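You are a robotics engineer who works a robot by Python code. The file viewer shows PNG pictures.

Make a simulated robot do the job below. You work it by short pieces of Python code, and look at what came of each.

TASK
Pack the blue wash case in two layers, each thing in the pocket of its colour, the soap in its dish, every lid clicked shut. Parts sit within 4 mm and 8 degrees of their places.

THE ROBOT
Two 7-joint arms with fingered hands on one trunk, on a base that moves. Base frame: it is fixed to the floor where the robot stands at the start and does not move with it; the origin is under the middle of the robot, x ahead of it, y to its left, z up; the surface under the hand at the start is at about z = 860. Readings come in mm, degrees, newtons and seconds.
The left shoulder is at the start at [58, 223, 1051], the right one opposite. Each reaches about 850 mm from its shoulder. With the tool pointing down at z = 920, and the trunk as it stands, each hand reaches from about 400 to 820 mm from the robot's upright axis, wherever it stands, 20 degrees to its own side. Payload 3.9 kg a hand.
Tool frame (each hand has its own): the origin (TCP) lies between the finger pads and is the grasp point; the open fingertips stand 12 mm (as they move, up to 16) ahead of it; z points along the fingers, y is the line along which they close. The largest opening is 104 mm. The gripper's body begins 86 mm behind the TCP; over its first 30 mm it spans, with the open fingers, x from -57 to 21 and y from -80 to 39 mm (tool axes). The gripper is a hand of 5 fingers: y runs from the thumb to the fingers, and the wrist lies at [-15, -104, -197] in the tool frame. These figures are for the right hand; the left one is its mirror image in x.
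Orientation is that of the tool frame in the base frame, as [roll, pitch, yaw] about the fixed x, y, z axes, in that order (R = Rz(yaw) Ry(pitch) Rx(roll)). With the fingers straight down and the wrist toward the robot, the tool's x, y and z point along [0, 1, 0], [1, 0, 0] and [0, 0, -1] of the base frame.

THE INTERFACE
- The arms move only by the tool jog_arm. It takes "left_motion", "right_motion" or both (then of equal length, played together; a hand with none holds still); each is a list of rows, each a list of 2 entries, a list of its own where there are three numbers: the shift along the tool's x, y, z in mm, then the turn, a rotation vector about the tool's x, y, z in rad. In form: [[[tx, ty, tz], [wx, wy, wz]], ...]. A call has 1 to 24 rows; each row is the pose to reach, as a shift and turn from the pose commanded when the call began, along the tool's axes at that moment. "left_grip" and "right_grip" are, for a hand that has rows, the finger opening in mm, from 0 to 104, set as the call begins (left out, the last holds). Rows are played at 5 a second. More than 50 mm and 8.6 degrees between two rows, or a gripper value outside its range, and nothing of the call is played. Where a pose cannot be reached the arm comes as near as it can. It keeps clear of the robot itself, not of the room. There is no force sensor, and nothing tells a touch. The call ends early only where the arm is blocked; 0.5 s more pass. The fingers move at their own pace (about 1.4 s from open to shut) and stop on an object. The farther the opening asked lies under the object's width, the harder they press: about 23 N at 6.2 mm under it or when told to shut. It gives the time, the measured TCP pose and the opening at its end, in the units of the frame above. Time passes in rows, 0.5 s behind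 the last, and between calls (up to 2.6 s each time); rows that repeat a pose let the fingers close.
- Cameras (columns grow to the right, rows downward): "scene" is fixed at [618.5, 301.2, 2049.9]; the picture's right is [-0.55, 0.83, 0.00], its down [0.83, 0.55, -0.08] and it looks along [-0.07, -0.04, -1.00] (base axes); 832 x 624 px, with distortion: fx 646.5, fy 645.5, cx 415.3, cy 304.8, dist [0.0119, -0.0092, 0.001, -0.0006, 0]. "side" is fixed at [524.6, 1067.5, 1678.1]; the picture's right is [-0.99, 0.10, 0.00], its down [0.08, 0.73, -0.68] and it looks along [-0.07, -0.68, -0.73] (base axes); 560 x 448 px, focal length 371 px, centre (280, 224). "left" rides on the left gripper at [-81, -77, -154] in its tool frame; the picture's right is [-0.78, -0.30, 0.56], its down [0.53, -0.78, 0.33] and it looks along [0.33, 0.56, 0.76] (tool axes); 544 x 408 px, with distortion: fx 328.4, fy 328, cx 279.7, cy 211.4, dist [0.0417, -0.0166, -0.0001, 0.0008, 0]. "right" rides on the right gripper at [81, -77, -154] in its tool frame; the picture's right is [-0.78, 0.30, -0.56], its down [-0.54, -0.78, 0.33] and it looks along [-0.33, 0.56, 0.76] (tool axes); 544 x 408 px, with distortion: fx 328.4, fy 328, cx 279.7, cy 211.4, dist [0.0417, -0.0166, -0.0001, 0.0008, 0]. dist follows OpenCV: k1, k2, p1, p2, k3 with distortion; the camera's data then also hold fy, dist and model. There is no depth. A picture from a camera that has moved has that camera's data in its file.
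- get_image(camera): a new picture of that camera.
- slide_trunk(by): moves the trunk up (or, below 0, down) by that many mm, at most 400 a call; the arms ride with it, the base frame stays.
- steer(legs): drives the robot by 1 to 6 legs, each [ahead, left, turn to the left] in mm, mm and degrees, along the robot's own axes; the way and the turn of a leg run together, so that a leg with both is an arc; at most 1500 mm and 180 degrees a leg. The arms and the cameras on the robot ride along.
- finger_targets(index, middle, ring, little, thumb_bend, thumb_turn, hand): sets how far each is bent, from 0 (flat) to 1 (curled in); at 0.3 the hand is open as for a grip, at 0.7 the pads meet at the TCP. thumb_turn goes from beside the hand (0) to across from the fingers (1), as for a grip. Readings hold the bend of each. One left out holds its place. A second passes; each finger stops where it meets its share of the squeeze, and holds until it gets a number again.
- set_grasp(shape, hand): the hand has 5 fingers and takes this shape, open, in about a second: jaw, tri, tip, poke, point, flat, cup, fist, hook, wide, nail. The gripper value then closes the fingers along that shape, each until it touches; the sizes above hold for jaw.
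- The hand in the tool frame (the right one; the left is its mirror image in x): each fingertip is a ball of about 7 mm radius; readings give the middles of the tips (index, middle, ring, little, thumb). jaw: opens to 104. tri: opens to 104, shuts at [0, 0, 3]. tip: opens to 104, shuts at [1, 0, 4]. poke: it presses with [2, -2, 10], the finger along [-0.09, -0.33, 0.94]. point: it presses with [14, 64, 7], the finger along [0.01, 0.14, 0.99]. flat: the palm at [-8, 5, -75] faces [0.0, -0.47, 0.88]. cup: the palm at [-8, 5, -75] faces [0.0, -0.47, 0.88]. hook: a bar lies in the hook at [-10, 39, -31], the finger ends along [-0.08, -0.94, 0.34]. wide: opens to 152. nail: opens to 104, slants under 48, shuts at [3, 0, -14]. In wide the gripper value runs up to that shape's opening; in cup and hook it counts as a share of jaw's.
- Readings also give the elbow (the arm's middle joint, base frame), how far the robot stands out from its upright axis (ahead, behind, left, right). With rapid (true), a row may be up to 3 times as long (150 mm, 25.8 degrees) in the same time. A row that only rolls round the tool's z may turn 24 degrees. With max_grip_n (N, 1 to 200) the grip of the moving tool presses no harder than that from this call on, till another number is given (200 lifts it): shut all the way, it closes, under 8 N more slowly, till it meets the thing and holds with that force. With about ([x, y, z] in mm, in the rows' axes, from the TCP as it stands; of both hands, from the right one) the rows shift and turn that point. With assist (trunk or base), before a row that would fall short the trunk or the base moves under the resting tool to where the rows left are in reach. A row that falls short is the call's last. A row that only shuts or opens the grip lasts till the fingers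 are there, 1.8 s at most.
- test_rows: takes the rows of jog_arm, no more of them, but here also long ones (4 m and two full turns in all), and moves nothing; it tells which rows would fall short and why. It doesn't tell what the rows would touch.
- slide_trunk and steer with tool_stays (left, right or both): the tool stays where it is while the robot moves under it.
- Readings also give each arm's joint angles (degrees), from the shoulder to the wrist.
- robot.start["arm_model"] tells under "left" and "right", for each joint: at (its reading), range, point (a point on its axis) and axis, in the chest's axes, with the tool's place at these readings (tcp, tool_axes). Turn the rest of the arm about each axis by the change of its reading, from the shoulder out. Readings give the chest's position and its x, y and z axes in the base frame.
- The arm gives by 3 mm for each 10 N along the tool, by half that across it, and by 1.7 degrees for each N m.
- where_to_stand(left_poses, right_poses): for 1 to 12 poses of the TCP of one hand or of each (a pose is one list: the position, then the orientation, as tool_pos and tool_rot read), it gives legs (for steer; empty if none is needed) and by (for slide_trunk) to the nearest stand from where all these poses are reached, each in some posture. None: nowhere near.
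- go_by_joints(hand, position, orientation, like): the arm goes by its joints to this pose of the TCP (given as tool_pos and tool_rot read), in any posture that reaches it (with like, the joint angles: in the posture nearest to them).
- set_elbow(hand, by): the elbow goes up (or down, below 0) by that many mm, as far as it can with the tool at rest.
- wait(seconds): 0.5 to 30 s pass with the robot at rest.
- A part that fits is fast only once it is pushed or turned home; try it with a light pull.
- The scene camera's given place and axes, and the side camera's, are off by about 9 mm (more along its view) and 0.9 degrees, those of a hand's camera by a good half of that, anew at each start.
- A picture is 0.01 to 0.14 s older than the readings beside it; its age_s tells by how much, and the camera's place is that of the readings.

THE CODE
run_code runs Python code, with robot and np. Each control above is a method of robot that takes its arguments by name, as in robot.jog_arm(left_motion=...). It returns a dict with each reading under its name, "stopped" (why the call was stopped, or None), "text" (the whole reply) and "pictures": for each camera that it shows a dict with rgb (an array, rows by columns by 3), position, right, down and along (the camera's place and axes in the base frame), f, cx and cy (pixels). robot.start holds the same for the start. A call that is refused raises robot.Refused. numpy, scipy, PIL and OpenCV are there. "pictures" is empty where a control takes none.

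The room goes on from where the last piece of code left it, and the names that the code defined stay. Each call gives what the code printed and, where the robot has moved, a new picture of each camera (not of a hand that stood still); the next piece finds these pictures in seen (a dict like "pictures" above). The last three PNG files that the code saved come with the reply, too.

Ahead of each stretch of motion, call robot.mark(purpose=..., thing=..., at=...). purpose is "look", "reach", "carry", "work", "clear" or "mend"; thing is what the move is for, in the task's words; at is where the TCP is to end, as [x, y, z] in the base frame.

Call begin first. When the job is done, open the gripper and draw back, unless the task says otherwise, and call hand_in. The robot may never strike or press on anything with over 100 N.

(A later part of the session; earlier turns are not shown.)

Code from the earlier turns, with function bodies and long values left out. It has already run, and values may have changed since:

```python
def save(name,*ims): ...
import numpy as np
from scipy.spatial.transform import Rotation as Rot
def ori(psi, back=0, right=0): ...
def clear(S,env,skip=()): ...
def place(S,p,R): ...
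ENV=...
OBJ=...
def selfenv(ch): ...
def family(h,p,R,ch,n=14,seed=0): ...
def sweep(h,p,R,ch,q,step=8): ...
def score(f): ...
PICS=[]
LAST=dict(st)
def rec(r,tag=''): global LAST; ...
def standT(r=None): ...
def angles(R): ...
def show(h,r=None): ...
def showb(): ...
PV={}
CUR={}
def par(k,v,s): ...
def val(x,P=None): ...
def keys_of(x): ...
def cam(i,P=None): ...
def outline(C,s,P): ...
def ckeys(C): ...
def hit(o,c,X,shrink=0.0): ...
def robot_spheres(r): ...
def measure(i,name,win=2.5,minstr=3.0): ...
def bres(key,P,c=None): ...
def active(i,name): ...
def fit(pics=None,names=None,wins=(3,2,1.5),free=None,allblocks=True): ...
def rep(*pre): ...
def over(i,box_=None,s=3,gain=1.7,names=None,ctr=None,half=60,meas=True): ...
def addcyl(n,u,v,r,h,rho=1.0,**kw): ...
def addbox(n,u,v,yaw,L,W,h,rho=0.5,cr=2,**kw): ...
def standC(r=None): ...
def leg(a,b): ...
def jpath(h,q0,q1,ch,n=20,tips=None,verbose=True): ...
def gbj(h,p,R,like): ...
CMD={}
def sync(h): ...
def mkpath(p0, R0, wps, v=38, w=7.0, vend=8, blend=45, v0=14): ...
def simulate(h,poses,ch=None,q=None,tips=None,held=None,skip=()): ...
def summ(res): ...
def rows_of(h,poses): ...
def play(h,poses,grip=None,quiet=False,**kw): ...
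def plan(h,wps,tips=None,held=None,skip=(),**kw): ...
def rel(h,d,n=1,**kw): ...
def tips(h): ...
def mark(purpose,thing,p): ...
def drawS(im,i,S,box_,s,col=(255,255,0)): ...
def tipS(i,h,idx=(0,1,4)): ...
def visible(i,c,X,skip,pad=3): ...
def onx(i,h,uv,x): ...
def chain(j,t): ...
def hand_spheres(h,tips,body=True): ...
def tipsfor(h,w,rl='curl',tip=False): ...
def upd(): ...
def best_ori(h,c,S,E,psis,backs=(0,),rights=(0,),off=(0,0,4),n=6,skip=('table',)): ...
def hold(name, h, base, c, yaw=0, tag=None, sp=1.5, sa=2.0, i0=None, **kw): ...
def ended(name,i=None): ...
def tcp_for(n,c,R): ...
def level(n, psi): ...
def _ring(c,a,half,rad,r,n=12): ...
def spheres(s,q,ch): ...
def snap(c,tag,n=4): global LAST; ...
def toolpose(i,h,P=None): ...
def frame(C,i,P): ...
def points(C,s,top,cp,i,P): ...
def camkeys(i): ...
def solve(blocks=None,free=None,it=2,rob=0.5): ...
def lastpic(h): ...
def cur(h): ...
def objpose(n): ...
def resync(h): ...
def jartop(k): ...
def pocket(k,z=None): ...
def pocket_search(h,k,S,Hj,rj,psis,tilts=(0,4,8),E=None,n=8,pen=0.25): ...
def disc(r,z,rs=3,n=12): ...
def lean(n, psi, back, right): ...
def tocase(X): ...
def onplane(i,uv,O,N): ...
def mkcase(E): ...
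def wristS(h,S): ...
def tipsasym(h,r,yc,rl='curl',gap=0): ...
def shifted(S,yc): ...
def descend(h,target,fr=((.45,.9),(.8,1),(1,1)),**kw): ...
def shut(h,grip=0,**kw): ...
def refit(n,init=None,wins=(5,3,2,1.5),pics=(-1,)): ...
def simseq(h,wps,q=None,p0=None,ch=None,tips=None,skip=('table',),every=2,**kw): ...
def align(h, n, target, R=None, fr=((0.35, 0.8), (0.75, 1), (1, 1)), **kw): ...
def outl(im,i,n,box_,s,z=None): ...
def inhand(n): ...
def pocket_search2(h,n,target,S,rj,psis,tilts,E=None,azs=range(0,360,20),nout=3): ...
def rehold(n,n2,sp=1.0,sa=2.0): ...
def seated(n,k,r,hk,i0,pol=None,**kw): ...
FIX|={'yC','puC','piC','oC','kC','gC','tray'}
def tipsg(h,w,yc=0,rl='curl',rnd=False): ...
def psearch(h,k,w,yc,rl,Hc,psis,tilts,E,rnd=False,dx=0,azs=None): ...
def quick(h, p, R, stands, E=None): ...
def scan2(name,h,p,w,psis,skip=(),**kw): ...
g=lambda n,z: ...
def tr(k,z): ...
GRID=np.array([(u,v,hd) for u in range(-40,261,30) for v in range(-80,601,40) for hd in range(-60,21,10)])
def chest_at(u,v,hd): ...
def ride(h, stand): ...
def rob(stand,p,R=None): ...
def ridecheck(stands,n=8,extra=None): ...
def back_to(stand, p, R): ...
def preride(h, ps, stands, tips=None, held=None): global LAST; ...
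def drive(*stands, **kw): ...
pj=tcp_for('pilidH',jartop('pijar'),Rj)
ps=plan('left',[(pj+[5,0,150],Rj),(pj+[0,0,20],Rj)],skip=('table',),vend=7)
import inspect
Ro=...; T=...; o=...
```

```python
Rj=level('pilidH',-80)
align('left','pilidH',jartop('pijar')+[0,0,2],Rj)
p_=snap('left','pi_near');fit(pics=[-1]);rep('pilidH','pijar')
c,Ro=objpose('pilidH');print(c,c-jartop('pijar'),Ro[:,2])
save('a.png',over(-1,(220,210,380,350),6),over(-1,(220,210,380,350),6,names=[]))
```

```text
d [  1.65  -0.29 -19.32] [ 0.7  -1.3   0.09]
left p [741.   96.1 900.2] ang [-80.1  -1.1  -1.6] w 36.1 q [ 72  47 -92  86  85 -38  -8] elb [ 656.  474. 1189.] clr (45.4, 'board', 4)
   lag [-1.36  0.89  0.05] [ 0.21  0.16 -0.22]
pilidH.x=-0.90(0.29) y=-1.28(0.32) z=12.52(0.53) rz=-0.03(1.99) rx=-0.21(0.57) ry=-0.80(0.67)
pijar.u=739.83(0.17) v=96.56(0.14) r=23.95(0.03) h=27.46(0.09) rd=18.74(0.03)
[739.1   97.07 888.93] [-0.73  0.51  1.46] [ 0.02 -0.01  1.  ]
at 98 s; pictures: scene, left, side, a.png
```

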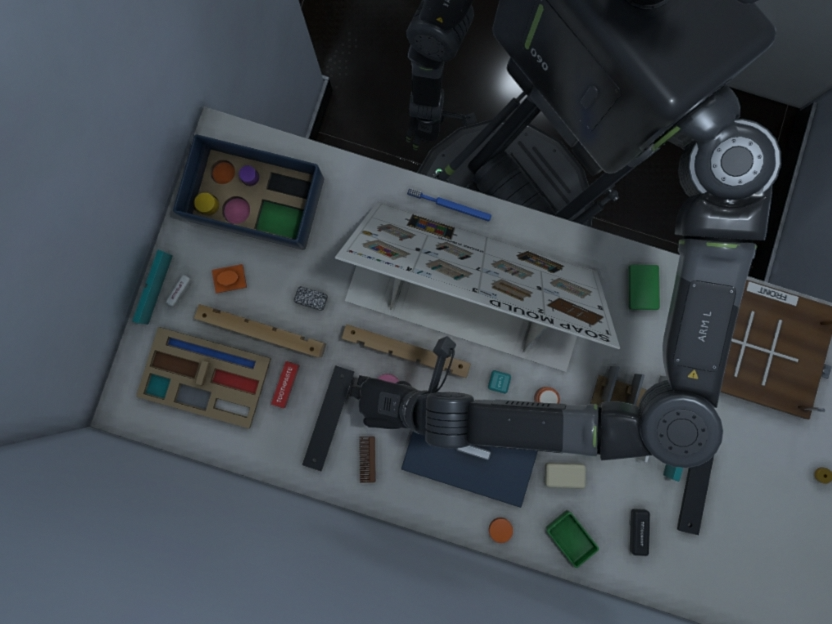

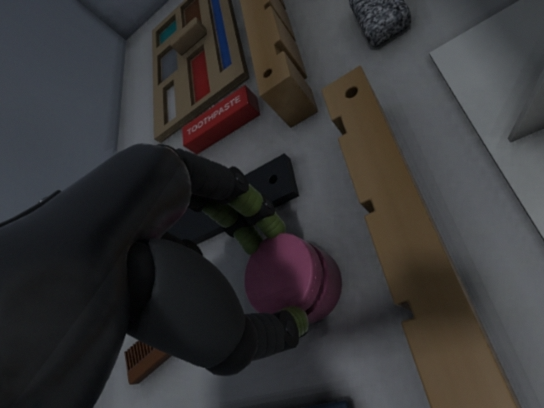

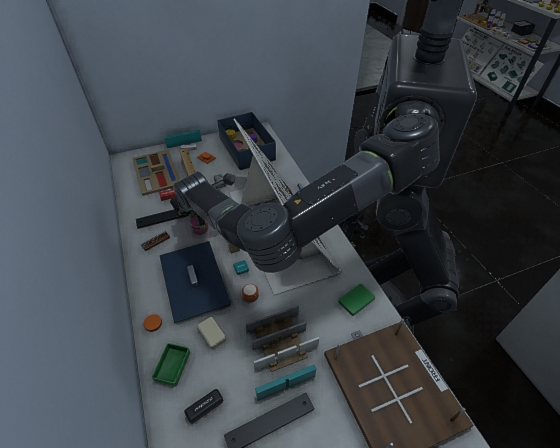

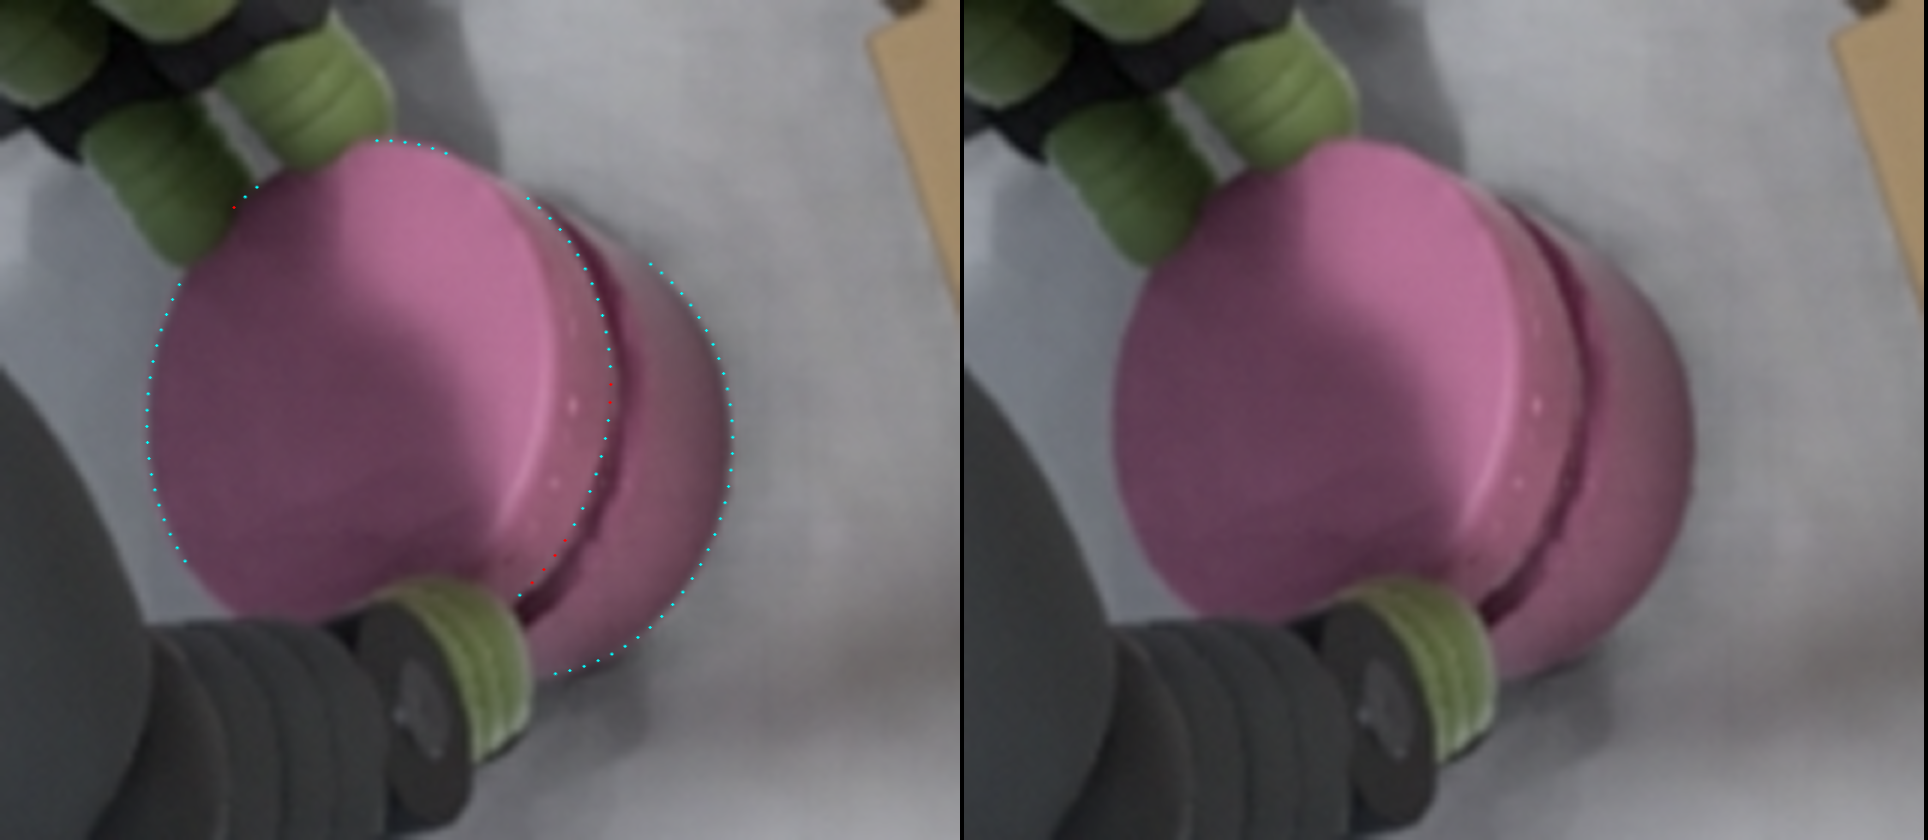

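```python
Rj=level('pilidH',-80);pc,Rc=cur('left');d=tcp_for('pilidH',jartop('pijar')+[0,0,1.0],Rj)-pc;rv=Rot.from_matrix(Rj@Rc.T).as_rotvec();print(d,np.degrees(rv))
p0,R0=CMD['left'];R1=Rot.from_rotvec(rv).as_matrix()@R0;p1=p0+d
mark('work','press pink lid home',pj+[0,0,-6])
play('left',[(p1,R1)]+[(p1+[0,0,-z],R1) for z in(2,5,8,11,13.5,15,15)])
p_=snap('left','pi_press');ended('pilidH',len(PICS)-1);fit(pics=[-1]);rep('pijar');tips('left')
print(cur('left')[0],CMD['left'][0],objpose('pilidH')[0])
save('a.png',over(-1,(220,210,380,350),6,names=[]))
```

```text
[ 0.48 -0.39 -0.42] [-0.56 -1.15  0.09]
left p [742.6  95.4 893.1] ang [-79.6   0.4  -0.4] w 36.4 q [ 71  47 -92  86  82 -36  -6] elb [ 650.  474. 1181.] clr (44.0, 'board', 4)
   lag [-0.26  0.62  8.37] [-0.5  -0.13  0.21]
pijar.u=739.87(0.17) v=96.58(0.14) r=23.94(0.03) h=27.48(0.09) rd=18.74(0.03)
left bend [0.56, 0.56, 1.0, 1.0, 0.55, 1.0] tips [[-8.6, 26.1, 3.4], [9.0, 25.8, 3.9], [25.1, -4.3, -65.9], [37.4, -4.3, -71.8], [-1.3, -29.4, 3.0]] w 36.4
[740.08  95.44 894.03] [742.82  94.8  884.73] [738.82  96.53 881.6 ]
at 100 s; pictures: scene, left, side, a.png
```

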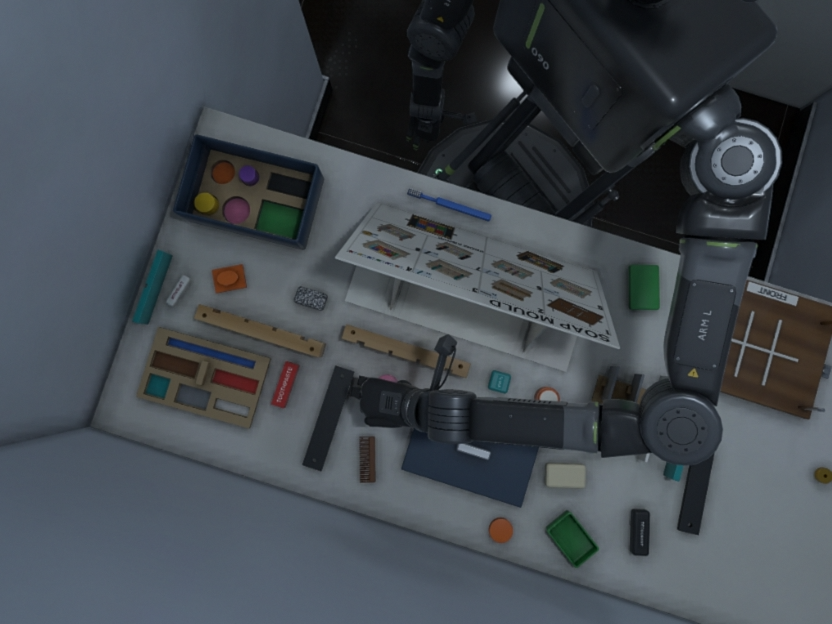

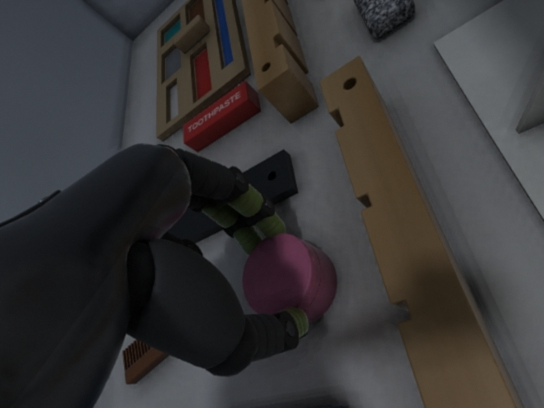

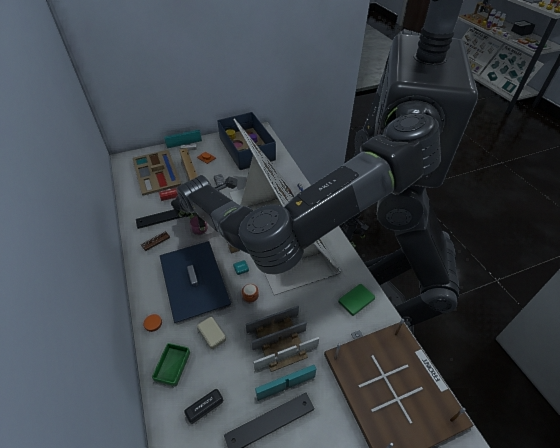

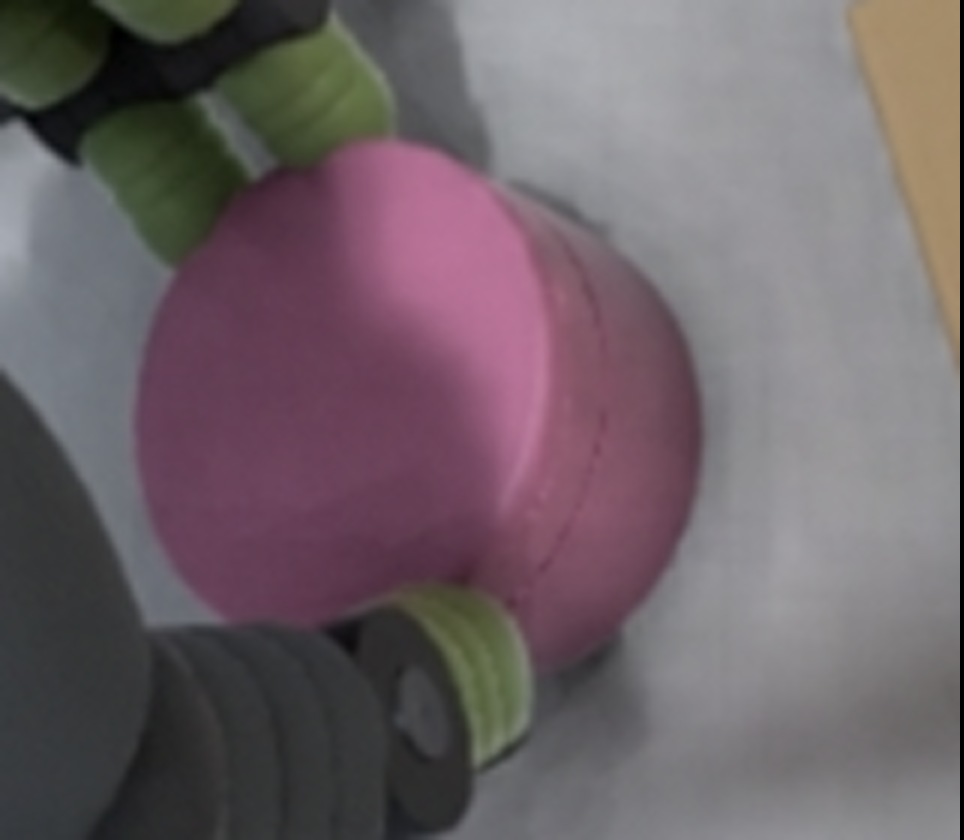

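```python
print(list(OBJ),FIX);print([k for k in ENV])
print({k:tocase(OBJ[k][1]) for k in('puC','yC')},OBJ['yC'])
```

```text
['pijar', 'ojar', 'olid', 'paste', 'tray', 'trayh', 'balm', 'pumice', 'comb', 'floss', 'clid', 'clidh', 'soap', 'dish', 'glid', 'trim', 'brush', 'puC', 'yC'] {'puC', 'kC', 'gC', 'oC', 'yC', 'tray', 'piC'}
['table', 'wallR', 'wallB', 'wallL', 'board', 'board_base', 'bar1', 'bar2', 'tealR', 'blk1', 'tile', 'rack', 'tealL', 'blk2', 'mould', 'pin1', 'pin2', 'board_g00', 'board_g01', 'board_g02', 'board_g03', 'board_g04', 'board_g05', 'board_g10', 'board_g11', 'board_g12', 'board_g13', 'board_g14', 'board_g15', 'case_far', 'case_near', 'case_right', 'case_left', 'case_ledgeR', 'case_ledgeL', 'case_insert']
{'puC': array([[-34.2 , -17.36,  20.4 ]]), 'yC': array([[ 33.75, -77.83,  20.28]])} ('cyl', array([ 521.26, -311.09,  880.24]), 17.7, np.float64(16.0))
at 100 s; pictures: none, as the robot has not moved
```

```python
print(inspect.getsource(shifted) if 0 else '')
OBJ.pop('pijar',None)
par('piC.h',32.0,0.3)
jb=np.array([PV['pijar.u'],PV['pijar.v'],PV['T.z']])
E={k:v for k,v in {**ENV,**OBJ}.items() if k.startswith(('case','wall','yC','puC','board'))}
S=wristS('left',hand_spheres('left',LAST['left_fingertips']))
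def srch(S,o,k,rj,psis,tilts,E,dz=0,azs=range(0,360,20),top=4):
    # o: bottom centre of the thing in the tool frame, axis along tool z
    for tilt in tilts:
        out=[]
        for ps_ in psis:
            best=None
            for az in(azs if tilt else[0]):
                b,rt=tilt*np.cos(np.radians(az)),tilt*np.sin(np.radians(az));R=ori(ps_,b,rt)
                c=pocket(k)+[0,0,dz+rj*np.sin(np.radians(tilt))+5]+5*R[:,2]
                cl=clear(place(S,c-R@o,R),E,('table',))
                if best is None or cl[0]>best[0]:best=(cl[0],cl[1][-5:],cl[2],ps_,round(b),round(rt))
            out.append(best)
        out.sort(key=lambda x:-x[0]);print(tilt,out[:top])
srch(S,np.array([-.9,-1,33.5]),'pi',24,range(-180,100,10),(0,4,8,12,16),E,top=6)
print(len(S));print(S[[0,3,4,5,6,7,8,36,37,38,39,40,41,42,43,44,45]].round(0))
```

```text
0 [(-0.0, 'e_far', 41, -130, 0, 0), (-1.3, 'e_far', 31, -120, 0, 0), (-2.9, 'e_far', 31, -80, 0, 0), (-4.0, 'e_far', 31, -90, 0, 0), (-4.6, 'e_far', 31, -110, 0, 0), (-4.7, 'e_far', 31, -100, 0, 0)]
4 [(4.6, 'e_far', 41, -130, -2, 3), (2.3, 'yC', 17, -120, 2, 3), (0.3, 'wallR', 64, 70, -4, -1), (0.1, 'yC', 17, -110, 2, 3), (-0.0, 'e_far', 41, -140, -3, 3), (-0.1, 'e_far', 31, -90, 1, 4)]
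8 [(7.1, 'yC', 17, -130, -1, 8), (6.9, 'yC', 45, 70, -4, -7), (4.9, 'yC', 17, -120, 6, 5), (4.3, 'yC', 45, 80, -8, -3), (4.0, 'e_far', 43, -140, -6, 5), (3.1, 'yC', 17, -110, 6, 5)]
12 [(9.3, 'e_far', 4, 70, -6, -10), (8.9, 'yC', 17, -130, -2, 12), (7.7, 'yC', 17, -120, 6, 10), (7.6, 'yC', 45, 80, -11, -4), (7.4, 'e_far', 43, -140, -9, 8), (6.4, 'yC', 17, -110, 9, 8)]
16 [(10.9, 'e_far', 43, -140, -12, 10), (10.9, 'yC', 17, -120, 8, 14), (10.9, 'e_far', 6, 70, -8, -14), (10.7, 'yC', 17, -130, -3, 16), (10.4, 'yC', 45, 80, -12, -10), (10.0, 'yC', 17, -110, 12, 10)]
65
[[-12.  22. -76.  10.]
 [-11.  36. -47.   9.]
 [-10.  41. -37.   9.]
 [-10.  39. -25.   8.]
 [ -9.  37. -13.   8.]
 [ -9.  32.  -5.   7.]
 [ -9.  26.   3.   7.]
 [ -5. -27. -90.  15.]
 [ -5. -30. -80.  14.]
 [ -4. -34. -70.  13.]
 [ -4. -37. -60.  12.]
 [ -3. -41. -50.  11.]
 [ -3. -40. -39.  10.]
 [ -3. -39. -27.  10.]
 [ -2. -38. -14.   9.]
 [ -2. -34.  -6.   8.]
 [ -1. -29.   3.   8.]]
at 100 s; pictures: none, as the robot has not moved
```

```python
print(standC(),len(GRID),np.array(GRID).min(0),np.array(GRID).max(0))
o=np.array([-.9,-1,33.5])
G2=[(u,v,hd) for u in range(-40,261,30) for v in range(0,401,40) for hd in range(-90,-19,10)]
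for ps_,b,rt in((-130,-2,4),(-130,-1,7),(-120,5,6),(-110,9,8)):
    R=ori(ps_,b,rt);p=pocket('pi')+[0,0,8]+5*R[:,2]-R@o
    sc=quick('left',p,R,G2);j=np.argsort(-sc)[:8];print(ps_,p.round(),[(G2[i],round(sc[i])) for i in j]);print('  here',quick('left',p,R,[standC()]))
print(ENV['board']);showb()
```

```text
[199.02 241.32 -34.89] 1782 [-40 -80 -60] [260 600  20]
-130 [ 513. -261.  900.] [((20, 200, -90), 102), ((-10, 200, -90), 100), ((20, 160, -90), 96), ((20, 240, -90), 96), ((50, 240, -90), 95), ((-10, 160, -80), 95), ((-40, 80, -70), 95), ((50, 200, -90), 94)]
  here [-73.71]
-130 [ 513. -260.  900.] [((-40, 160, -80), 95), ((-40, 200, -90), 95), ((-10, 200, -90), 95), ((20, 200, -90), 95), ((20, 160, -90), 95), ((-10, 160, -90), 94), ((-40, 160, -90), 93), ((-40, 120, -80), 93)]
  here [-56.55]
-120 [ 514. -258.  900.] [((-40, 0, -90), 70), ((-40, 0, -80), 70), ((-40, 0, -70), 70), ((-40, 0, -60), 70), ((-40, 200, -80), 70), ((-40, 200, -90), 70), ((-40, 240, -90), 70), ((-10, 0, -50), 70)]
  here [-26.74]
-110 [ 514. -256.  900.] [((80, 160, -80), 45), ((110, 0, -70), 45), ((110, 0, -80), 45), ((110, 0, -90), 45), ((80, 320, -90), 45), ((80, 280, -80), 45), ((80, 280, -90), 45), ((80, 240, -80), 45)]
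  here [-7.26]
('box', array([498.5, 186.5, 992.5]), array([  3. , 213.5, 154. ]), array([[ 0.87,  0.  ,  0.5 ],
       [ 0.  ,  1.  ,  0.  ],
       [-0.5 ,  0.  ,  0.87]]))
stand [202.3 241.  -34.8] chest [ 178.2  260.4 1260.8] [-34.9   0.   -0. ] [-375.0, 17.0] [587.0, 316.0, 518.0, 324.0] t 99.8
at 100 s; pictures: none, as the robot has not moved
```

```python
par('piC.h',32.0,0.3)
hold('piC','left',dict(r='pilid.r',rho=1.0,lw=.6,own=('pijar','piC')),jb,tag='piCH')
refit('piCH');print(inhand('piCH'))
HELD=lambda n,r,hh:np.vstack([place(disc(r,0)*[1,1,1,1]+[0,0,z,0],*inhand(n)) for z in(6,hh/2+3,hh)])
hp=HELD('piCH',24,32)
p0,R0=cur('left');q0=np.array(LAST['left_joint angles'])
def trial(stand,pend,Rend,zup=1190,above=(0,0,0),verbose=False,held=None,v=38):
    pa=np.r_[pend[:2],zup]+above;pb,Rb=back_to(stand,pa,Rend)
    p0,R0=cur('left');ps1=mkpath(p0,R0,[(p0+[0,0,80],R0),(pb,Rb)]);r1=simulate('left',ps1,held=held,skip=('table',))
    ps2=mkpath(pa,Rend,[(pend,Rend)]);r2=simulate('left',ps2,ch=chest_at(*stand),q=r1[-1]['q'],held=held)
    f=lambda r,k:min(x[k][0] for x in r)
    return dict(stand=stand,pb=pb.round(),psi=round(angles(Rb)[0]),e=round(max(x['e'] for x in r1+r2),1),m=round(min(x['m'] for x in r1+r2)),arm1=f(r1,'arm'),arm2=f(r2,'arm'),hand1=f(r1,'hand'),hand2=f(r2[:-4],'hand'),q=r2[-1]['q'].round().astype(int))
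Rp=lean('piCH',-128,0,5);pp=tcp_for('piCH',pocket('pi')+[0,0,3],Rp)
for st_ in[(150,168,-70),(100,160,-70),(60,160,-70),(20,160,-70),(100,100,-70),(60,100,-60),(60,200,-80),(100,200,-80),(140,200,-85),(20,120,-60)]:
    print(trial(st_,pp,Rp,held=hp))
save('a.png',over(-1,(220,210,380,350),6))
```

```text
piCH.x=-0.77(0.22) y=-2.41(0.27) z=31.88(0.32) rz=-0.01(2.00) rx=0.47(1.04) ry=0.15(1.14)
(array([-0.77, -2.41, 31.88]), array([[ 0.98,  0.18, -0.01],
       [ 0.18, -0.98,  0.01],
       [-0.  , -0.01, -1.  ]]))
{'stand': (150, 168, -70), 'pb': array([ 742.,   99., 1190.]), 'psi': -93, 'e': np.float64(0.0), 'm': 46, 'arm1': 48.8, 'arm2': 3.3, 'hand1': 41.3, 'hand2': 32.9, 'q': array([ 70,  48, -90,  85,  91, -38, -28])}
{'stand': (100, 160, -70), 'pb': array([ 779.,  134., 1190.]), 'psi': -93, 'e': np.float64(0.0), 'm': 43, 'arm1': 48.9, 'arm2': -17.2, 'hand1': 42.8, 'hand2': 32.9, 'q': array([ 68,  51, -87,  80,  99, -40, -41])}
{'stand': (60, 160, -70), 'pb': array([ 811.,  157., 1190.]), 'psi': -93, 'e': np.float64(0.0), 'm': 41, 'arm1': 49.1, 'arm2': -32.7, 'hand1': 44.0, 'hand2': 32.9, 'q': array([ 67,  51, -84,  73, 106, -44, -51])}
{'stand': (20, 160, -70), 'pb': array([ 844.,  181., 1190.]), 'psi': -93, 'e': np.float64(0.0), 'm': 38, 'arm1': 48.8, 'arm2': -32.9, 'hand1': 43.5, 'hand2': 32.9, 'q': array([ 67,  50, -81,  64, 111, -48, -61])}
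{'stand': (100, 100, -70), 'pb': array([ 744.,  184., 1190.]), 'psi': -93, 'e': np.float64(0.0), 'm': 43, 'arm1': 49.0, 'arm2': -5.3, 'hand1': 41.9, 'hand2': 32.9, 'q': array([ 68,  61, -90,  93,  97, -36, -37])}
{'stand': (60, 100, -60), 'pb': array([ 762.,  107., 1190.]), 'psi': -103, 'e': np.float64(0.0), 'm': 41, 'arm1': 48.8, 'arm2': -37.4, 'hand1': 42.4, 'hand2': 32.9, 'q': array([ 68,  46, -84,  76, 104, -46, -52])}
{'stand': (60, 200, -80), 'pb': array([ 845.,  237., 1190.]), 'psi': -83, 'e': np.float64(0.0), 'm': 41, 'arm1': 48.7, 'arm2': -24.3, 'hand1': 43.2, 'hand2': 32.9, 'q': array([ 66,  60, -85,  74, 109, -40, -51])}
{'stand': (100, 200, -80), 'pb': array([ 817.,  209., 1190.]), 'psi': -83, 'e': np.float64(0.0), 'm': 43, 'arm1': 48.8, 'arm2': -9.8, 'hand1': 43.2, 'hand2': 32.9, 'q': array([ 68,  60, -88,  81, 102, -37, -40])}
{'stand': (140, 200, -85), 'pb': array([ 792.,  232., 1190.]), 'psi': -78, 'e': np.float64(0.0), 'm': 44, 'arm1': 48.9, 'arm2': 14.4, 'hand1': 42.4, 'hand2': 32.9, 'q': array([ 69,  66, -92,  91,  92, -32, -26])}
{'stand': (20, 120, -60), 'pb': array([ 807.,  106., 1190.]), 'psi': -103, 'e': np.float64(0.0), 'm': 38, 'arm1': 48.9, 'arm2': -28.9, 'hand1': 43.7, 'hand2': 32.9, 'q': array([ 68,  41, -81,  62, 109, -51, -63])}
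at 100 s; pictures: a.png
```

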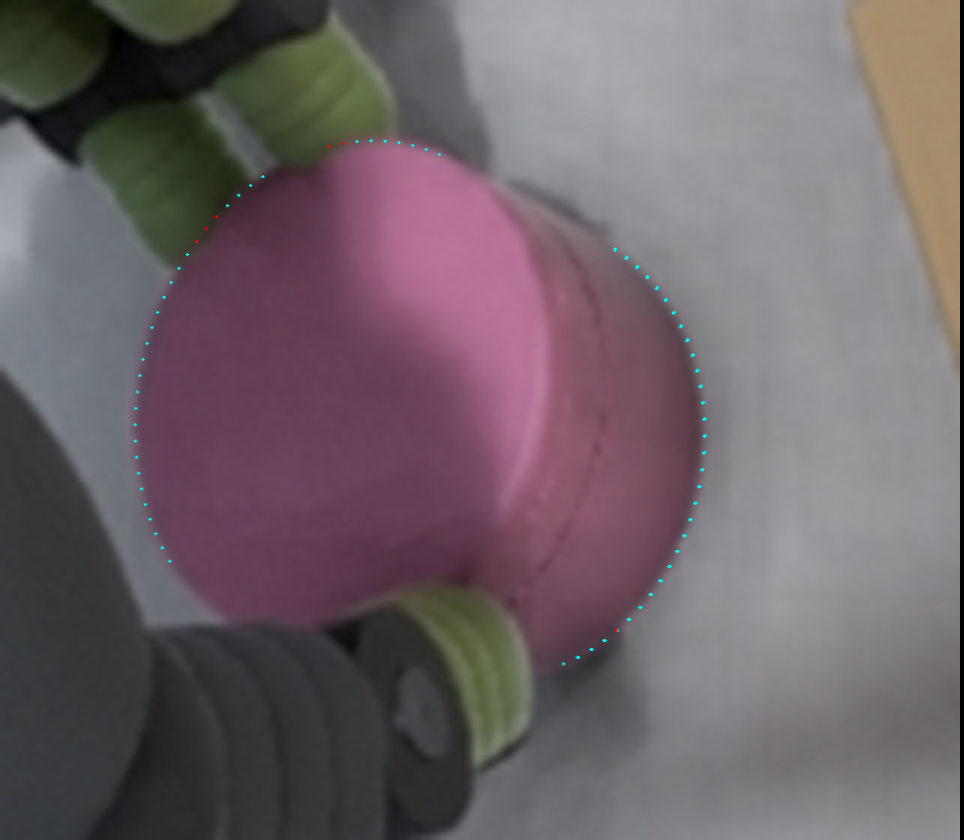

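```python
import time;t0=time.time();out=[]
for u in(130,160,190):
    for v in(40,80,120,160):
        for hd in(-60,-70,-80):
            r=trial((u,v,hd),pp,Rp);out.append(r)
out.sort(key=lambda r:-min(r['arm1'],r['arm2']))
for r in out[:20]:print(r)
print(time.time()-t0)
```

```text
{'stand': (190, 40, -80), 'pb': array([ 640.,  258., 1190.]), 'psi': -83, 'e': np.float64(0.0), 'm': 12, 'arm1': 48.8, 'arm2': 50.8, 'hand1': 38.1, 'hand2': 32.9, 'q': array([  69,   78, -102,  122,   58,  -28,    7])}
{'stand': (190, 80, -80), 'pb': array([ 668.,  229., 1190.]), 'psi': -83, 'e': np.float64(0.0), 'm': 20, 'arm1': 48.9, 'arm2': 46.5, 'hand1': 38.7, 'hand2': 32.9, 'q': array([ 69,  73, -99, 116,  64, -30,   3])}
{'stand': (190, 120, -80), 'pb': array([ 697.,  201., 1190.]), 'psi': -83, 'e': np.float64(0.0), 'm': 27, 'arm1': 48.7, 'arm2': 41.4, 'hand1': 39.5, 'hand2': 32.9, 'q': array([ 70,  67, -96, 109,  70, -31,  -2])}
{'stand': (160, 40, -80), 'pb': array([ 661.,  279., 1190.]), 'psi': -83, 'e': np.float64(0.0), 'm': 16, 'arm1': 48.9, 'arm2': 39.9, 'hand1': 38.7, 'hand2': 32.9, 'q': array([  70,   81, -102,  119,   69,  -26,   -6])}
{'stand': (190, 40, -70), 'pb': array([ 636.,  181., 1190.]), 'psi': -93, 'e': np.float64(0.0), 'm': 20, 'arm1': 48.8, 'arm2': 39.7, 'hand1': 38.1, 'hand2': 32.9, 'q': array([ 68,  65, -97, 115,  67, -33,  -3])}
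{'stand': (160, 80, -80), 'pb': array([ 689.,  251., 1190.]), 'psi': -83, 'e': np.float64(0.0), 'm': 23, 'arm1': 49.0, 'arm2': 36.0, 'hand1': 39.4, 'hand2': 32.9, 'q': array([ 70,  75, -99, 113,  74, -28,  -9])}
{'stand': (190, 80, -70), 'pb': array([ 659.,  148., 1190.]), 'psi': -93, 'e': np.float64(0.0), 'm': 28, 'arm1': 49.1, 'arm2': 35.6, 'hand1': 38.6, 'hand2': 32.9, 'q': array([ 69,  59, -95, 108,  71, -34,  -6])}
{'stand': (190, 160, -80), 'pb': array([ 725.,  173., 1190.]), 'psi': -83, 'e': np.float64(0.0), 'm': 35, 'arm1': 49.0, 'arm2': 35.3, 'hand1': 40.6, 'hand2': 32.9, 'q': array([ 70,  61, -94, 101,  76, -32,  -7])}
{'stand': (160, 120, -80), 'pb': array([ 718.,  223., 1190.]), 'psi': -83, 'e': np.float64(0.0), 'm': 30, 'arm1': 48.8, 'arm2': 31.1, 'hand1': 40.1, 'hand2': 32.9, 'q': array([ 70,  69, -96, 105,  79, -30, -12])}
{'stand': (190, 120, -70), 'pb': array([ 682.,  115., 1190.]), 'psi': -93, 'e': np.float64(0.0), 'm': 36, 'arm1': 48.9, 'arm2': 30.3, 'hand1': 39.4, 'hand2': 32.9, 'q': array([ 70,  53, -94, 100,  76, -35, -11])}
{'stand': (130, 40, -80), 'pb': array([ 682.,  300., 1190.]), 'psi': -83, 'e': np.float64(0.0), 'm': 20, 'arm1': 49.0, 'arm2': 29.8, 'hand1': 39.3, 'hand2': 32.9, 'q': array([  71,   83, -103,  115,   82,  -25,  -20])}
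{'stand': (160, 40, -70), 'pb': array([ 661.,  198., 1190.]), 'psi': -93, 'e': np.float64(0.0), 'm': 24, 'arm1': 48.8, 'arm2': 28.7, 'hand1': 38.8, 'hand2': 32.9, 'q': array([ 69,  67, -96, 112,  76, -32, -14])}
{'stand': (190, 40, -60), 'pb': array([ 619.,  106., 1190.]), 'psi': -103, 'e': np.float64(0.0), 'm': 28, 'arm1': 48.7, 'arm2': 27.9, 'hand1': 38.0, 'hand2': 32.9, 'q': array([ 69,  51, -95, 107,  74, -36, -12])}
{'stand': (130, 80, -80), 'pb': array([ 711.,  272., 1190.]), 'psi': -83, 'e': np.float64(0.0), 'm': 27, 'arm1': 48.7, 'arm2': 25.4, 'hand1': 39.9, 'hand2': 32.9, 'q': array([ 70,  77, -99, 109,  85, -27, -21])}
{'stand': (160, 160, -80), 'pb': array([ 746.,  194., 1190.]), 'psi': -83, 'e': np.float64(0.0), 'm': 39, 'arm1': 49.1, 'arm2': 24.4, 'hand1': 41.7, 'hand2': 32.9, 'q': array([ 70,  63, -94,  98,  84, -32, -17])}
{'stand': (160, 80, -70), 'pb': array([ 684.,  165., 1190.]), 'psi': -93, 'e': np.float64(0.0), 'm': 31, 'arm1': 49.0, 'arm2': 23.9, 'hand1': 39.6, 'hand2': 32.9, 'q': array([ 69,  61, -94, 105,  80, -33, -16])}
{'stand': (190, 160, -70), 'pb': array([ 705.,   83., 1190.]), 'psi': -93, 'e': np.float64(0.0), 'm': 45, 'arm1': 48.8, 'arm2': 22.6, 'hand1': 40.1, 'hand2': 32.9, 'q': array([ 71,  47, -92,  91,  81, -36, -16])}
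{'stand': (190, 80, -60), 'pb': array([ 636.,   70., 1190.]), 'psi': -103, 'e': np.float64(0.0), 'm': 36, 'arm1': 48.7, 'arm2': 22.5, 'hand1': 38.5, 'hand2': 32.9, 'q': array([ 70,  45, -94, 100,  78, -37, -16])}
{'stand': (130, 120, -80), 'pb': array([ 739.,  244., 1190.]), 'psi': -83, 'e': np.float64(0.0), 'm': 34, 'arm1': 48.9, 'arm2': 19.3, 'hand1': 40.9, 'hand2': 32.9, 'q': array([ 69,  71, -95, 102,  88, -30, -24])}
{'stand': (160, 120, -70), 'pb': array([ 707.,  133., 1190.]), 'psi': -93, 'e': np.float64(0.0), 'm': 39, 'arm1': 48.9, 'arm2': 17.6, 'hand1': 40.2, 'hand2': 32.9, 'q': array([ 70,  55, -92,  97,  84, -35, -20])}
3.3080484867095947
at 100 s; pictures: none, as the robot has not moved
```

```python
stP=(185,110,-78)
print(trial(stP,pp,Rp,held=hp))
pa=np.r_[pp[:2],1190];pb,Rb=back_to(stP,pa,Rp);p0,R0=cur('left');R0=CMD['left'][1];p0=np.r_[CMD['left'][0][:2],p0[2]]
ps=mkpath(p0,R0,[(p0+[0,0,70],R0),(pb,Rb)],v0=4);summ(simulate('left',ps,held=hp,skip=('table',)))
print([ (p-p0).round().tolist() for p,R in ps[:5]])
preride('left',ps,[stP],held=hp)
mark('carry','pink jar to its pocket',pp)
play('left',ps)
p_=snap('left','pi_up');ended('pijar',len(PICS)-1);fit(pics=[-1]);rep('piCH')
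save('a.png',over(-1,(220,210,380,350),6))
```

```text
{'stand': (185, 110, -78), 'pb': array([ 692.,  195., 1190.]), 'psi': -85, 'e': np.float64(0.0), 'm': 27, 'arm1': 48.7, 'arm2': 38.9, 'hand1': 39.4, 'hand2': 32.9, 'q': array([ 69,  66, -96, 108,  71, -31,  -4])}
rows 12 ikerr 0.0 margin 32 arm (44.4, 'board', 0) hand (37.2, 'blk1', 0) held (41.5, 'bar2', 0) other 336 qend [100  68 -79 112 100 -70  -5]
[[0.0, 0.0, 4.0], [0.0, 0.0, 21.0], [-0.0, 1.0, 52.0], [-4.0, 8.0, 88.0], [-12.0, 22.0, 121.0]]
ride [(60.0, 'board', 230, np.float64(0.5))]
left p [ 692.2  196.7 1190.9] ang [-84.9   1.2   4.6] w 36.1 q [100  68 -77 113 100 -70  -5] elb [ 621.  581. 1287.] clr (147.4, 'board', 3)
   lag [0.47 2.08 0.9 ] [-0.44  0.06 -0.04]
piCH.x=-0.91(0.28) y=-2.07(0.29) z=32.82(0.59) rz=-0.05(2.00) rx=0.03(0.88) ry=0.15(1.07)
at 103 s; pictures: scene, left, side, a.png
```

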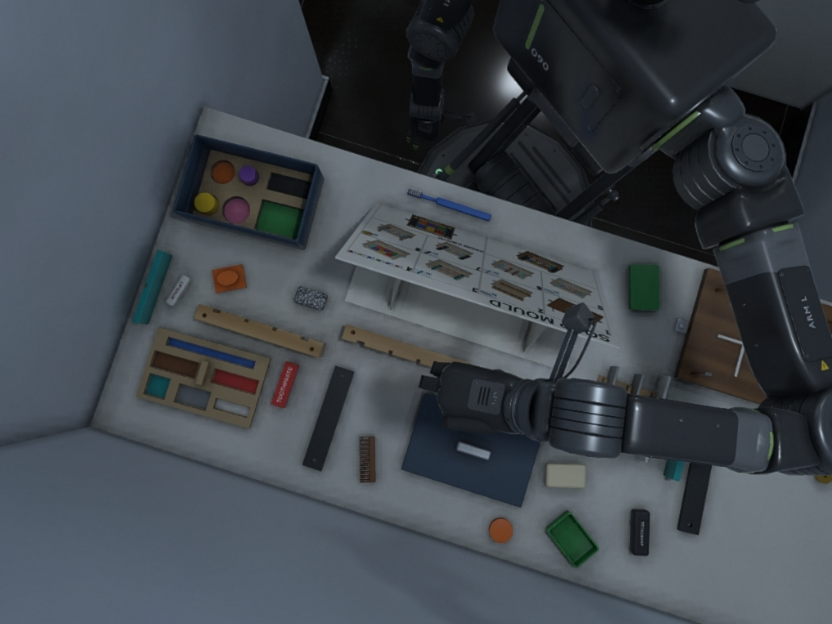

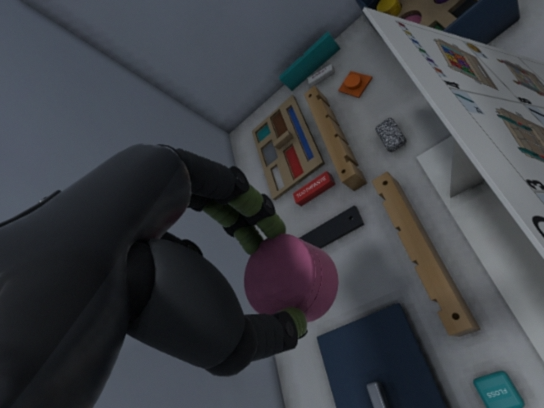

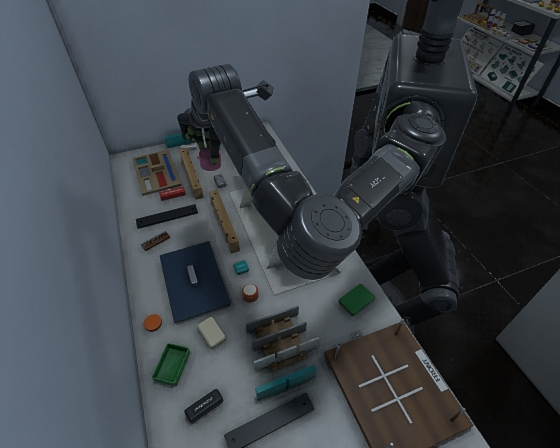

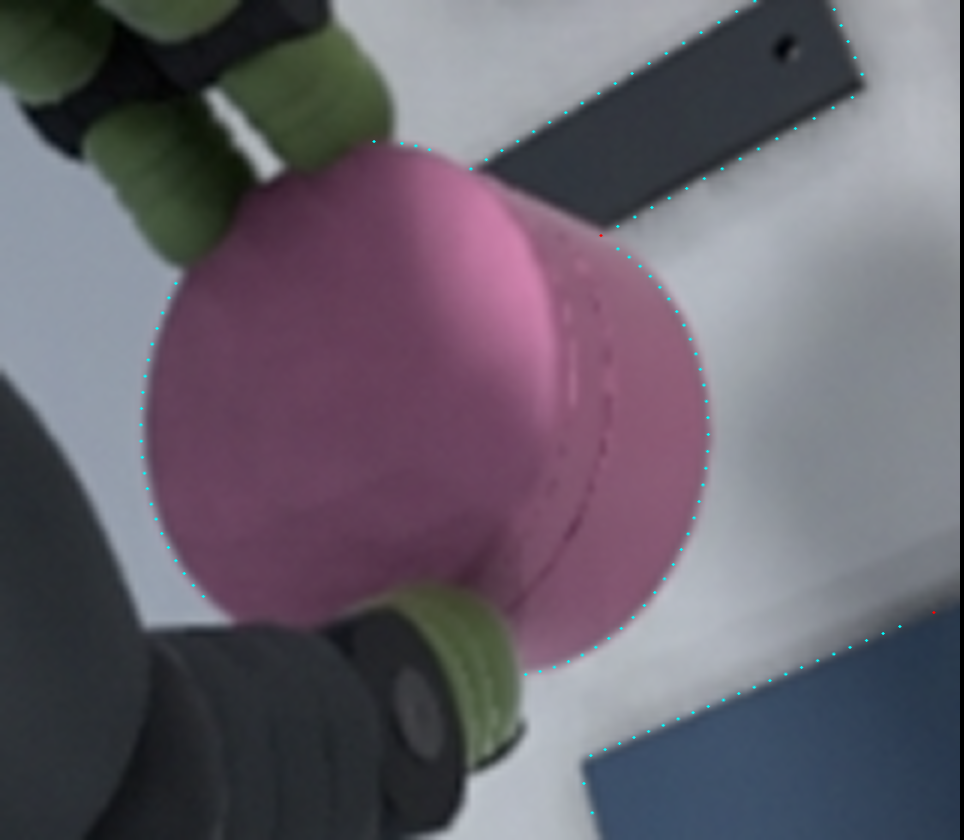

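```python
drive(stP);print(standC(),cur('left')[0],angles(cur('left')[1]))
fit(pics=[-1]);rep('piCH','case','Ppi')
Rp=lean('piCH',-128,0,5);pp=tcp_for('piCH',pocket('pi')+[0,0,3],Rp);print(pp)
hp=HELD('piCH',24,32)
ps=plan('left',[(pp+[0,0,130],Rp),(pp+[0,0,55],Rp)],held=hp)
for z in(50,40,30,20,10,5,0,-1):
    r=simulate('left',[(pp+[0,0,z],Rp)],held=hp,skip=('case_insert',))[0];print(z,r['hand'],r['held'],r['arm'])
```

```text
now [185.4 111.1 -78. ]
[185.42 111.15 -77.96] [ 514.01 -258.52 1190.6 ] [-128.05    0.95    4.43]
piCH.x=-1.27(0.26) y=-2.06(0.27) z=33.11(0.57) rz=0.01(2.00) rx=0.23(0.74) ry=0.94(0.89)
case.u=483.43(0.16) v=-235.31(0.15) yaw=3.12(0.03) L=141.34(0.10) W=221.18(0.14) h=79.02(0.09) zi=14.22(0.10) zf=4.00(2.00)
Ppi.a=30.94(0.04) b=-26.93(0.06) r=25.48(0.02)
[ 512.98 -260.47  900.07]
rows 9 ikerr 0.0 margin 27 arm (51.8, 'board', 8) hand (14.9, 'case_far', 8) held (11.8, 'case_far', 7) other 336 qend [ 75  69 -92 114  74 -39  -3]
50 (12.7, 'case_far', 45) (11.8, 'case_far', 2) (49.9, 'board', 28)
40 (10.2, 'case_far', 44) (11.8, 'case_far', 2) (46.3, 'board', 28)
30 (7.7, 'case_far', 43) (10.7, 'yC', 11) (43.2, 'board', 28)
20 (7.0, 'case_far', 43) (9.7, 'yC', 11) (40.7, 'board', 28)
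10 (6.9, 'case_far', 42) (9.7, 'yC', 11) (38.7, 'board', 28)
5 (6.9, 'case_far', 42) (9.7, 'yC', 11) (38.0, 'board', 28)
0 (6.3, 'yC', 17) (5.1, 'table', 6) (37.4, 'board', 28)
-1 (6.3, 'yC', 17) (4.1, 'table', 6) (37.3, 'board', 28)
at 106 s; pictures: scene, right, left, side
```

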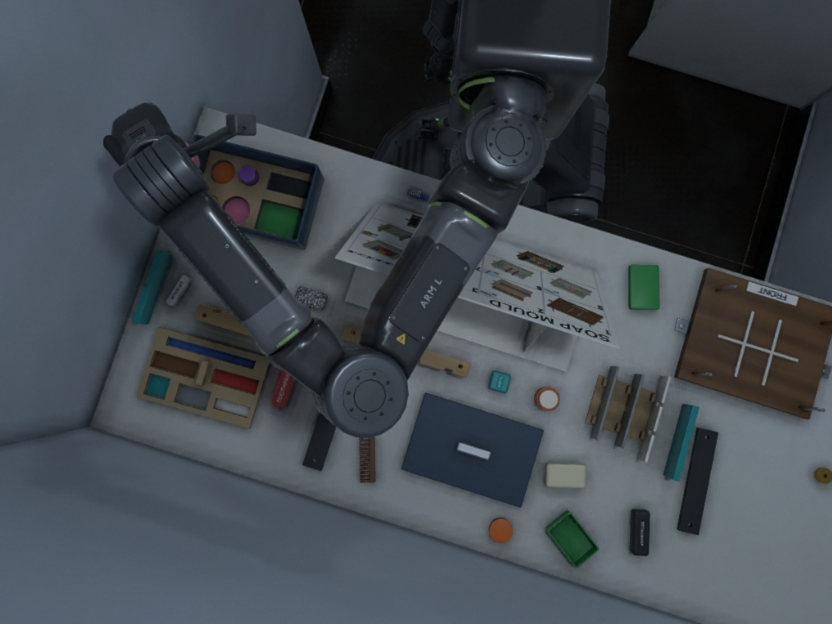

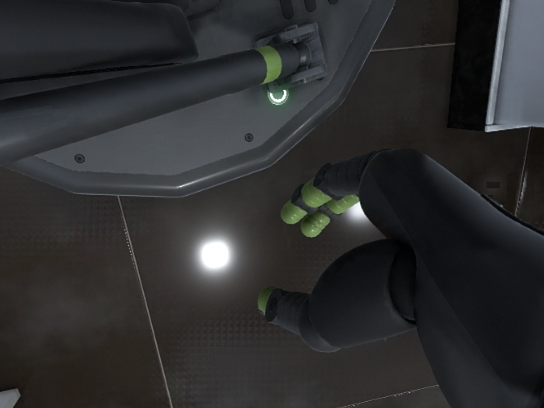

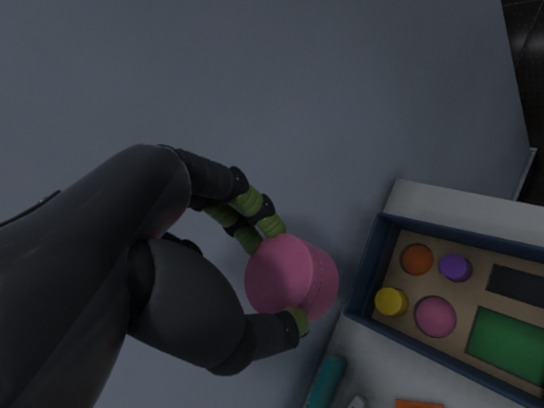

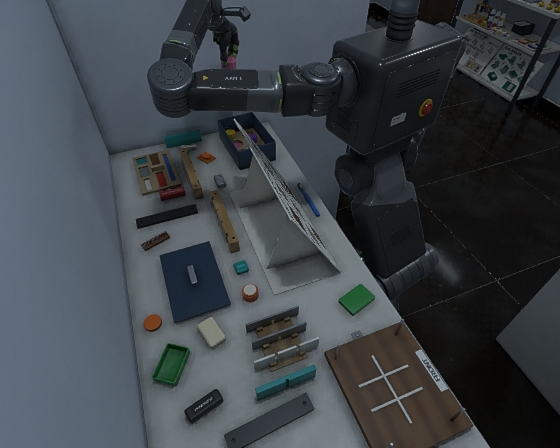

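```python
ps=plan('left',[(pp+[0,0,130],Rp),(pp+[0,0,28],Rp)],held=hp,vend=6)
play('left',ps)
p_=snap('left','pi_case');fit(pics=[-1]);rep('piCH','case','Ppi')
c,Ro=objpose('piCH');print(tocase(c),tocase(pocket('pi')),Ro[:,2])
save('a.png',over(-1,(180,150,460,408),4,gain=2.2))
```

```text
rows 10 ikerr 0.0 margin 27 arm (42.6, 'board', 9) hand (7.2, 'case_far', 9) held (10.1, 'yC', 9) other 336 qend [ 72  67 -94 112  71 -36  -3]
left p [ 513.4 -259.3  927.5] ang [-127.9    0.9    5.8] w 36.1 q [ 70  67 -92 112  70 -36  -2] elb [ 725.   75. 1213.] clr (41.6, 'board', 28)
   lag [ 0.44  1.21 -0.57] [-0.35 -0.09  0.08]
piCH.x=-1.53(0.25) y=-2.15(0.25) z=32.83(0.57) rz=0.39(1.99) rx=-0.08(0.68) ry=0.97(0.81)
case.u=483.50(0.15) v=-235.36(0.15) yaw=3.13(0.03) L=141.29(0.10) W=221.20(0.14) h=79.06(0.09) zi=14.23(0.09) zf=4.00(2.00)
Ppi.a=30.93(0.04) b=-26.93(0.06) r=25.48(0.02)
[[ 30.32 -26.09  35.32]] [[ 30.59 -26.69   4.  ]] [-0.07  0.06  1.  ]
at 108 s; pictures: scene, left, side, a.png
```

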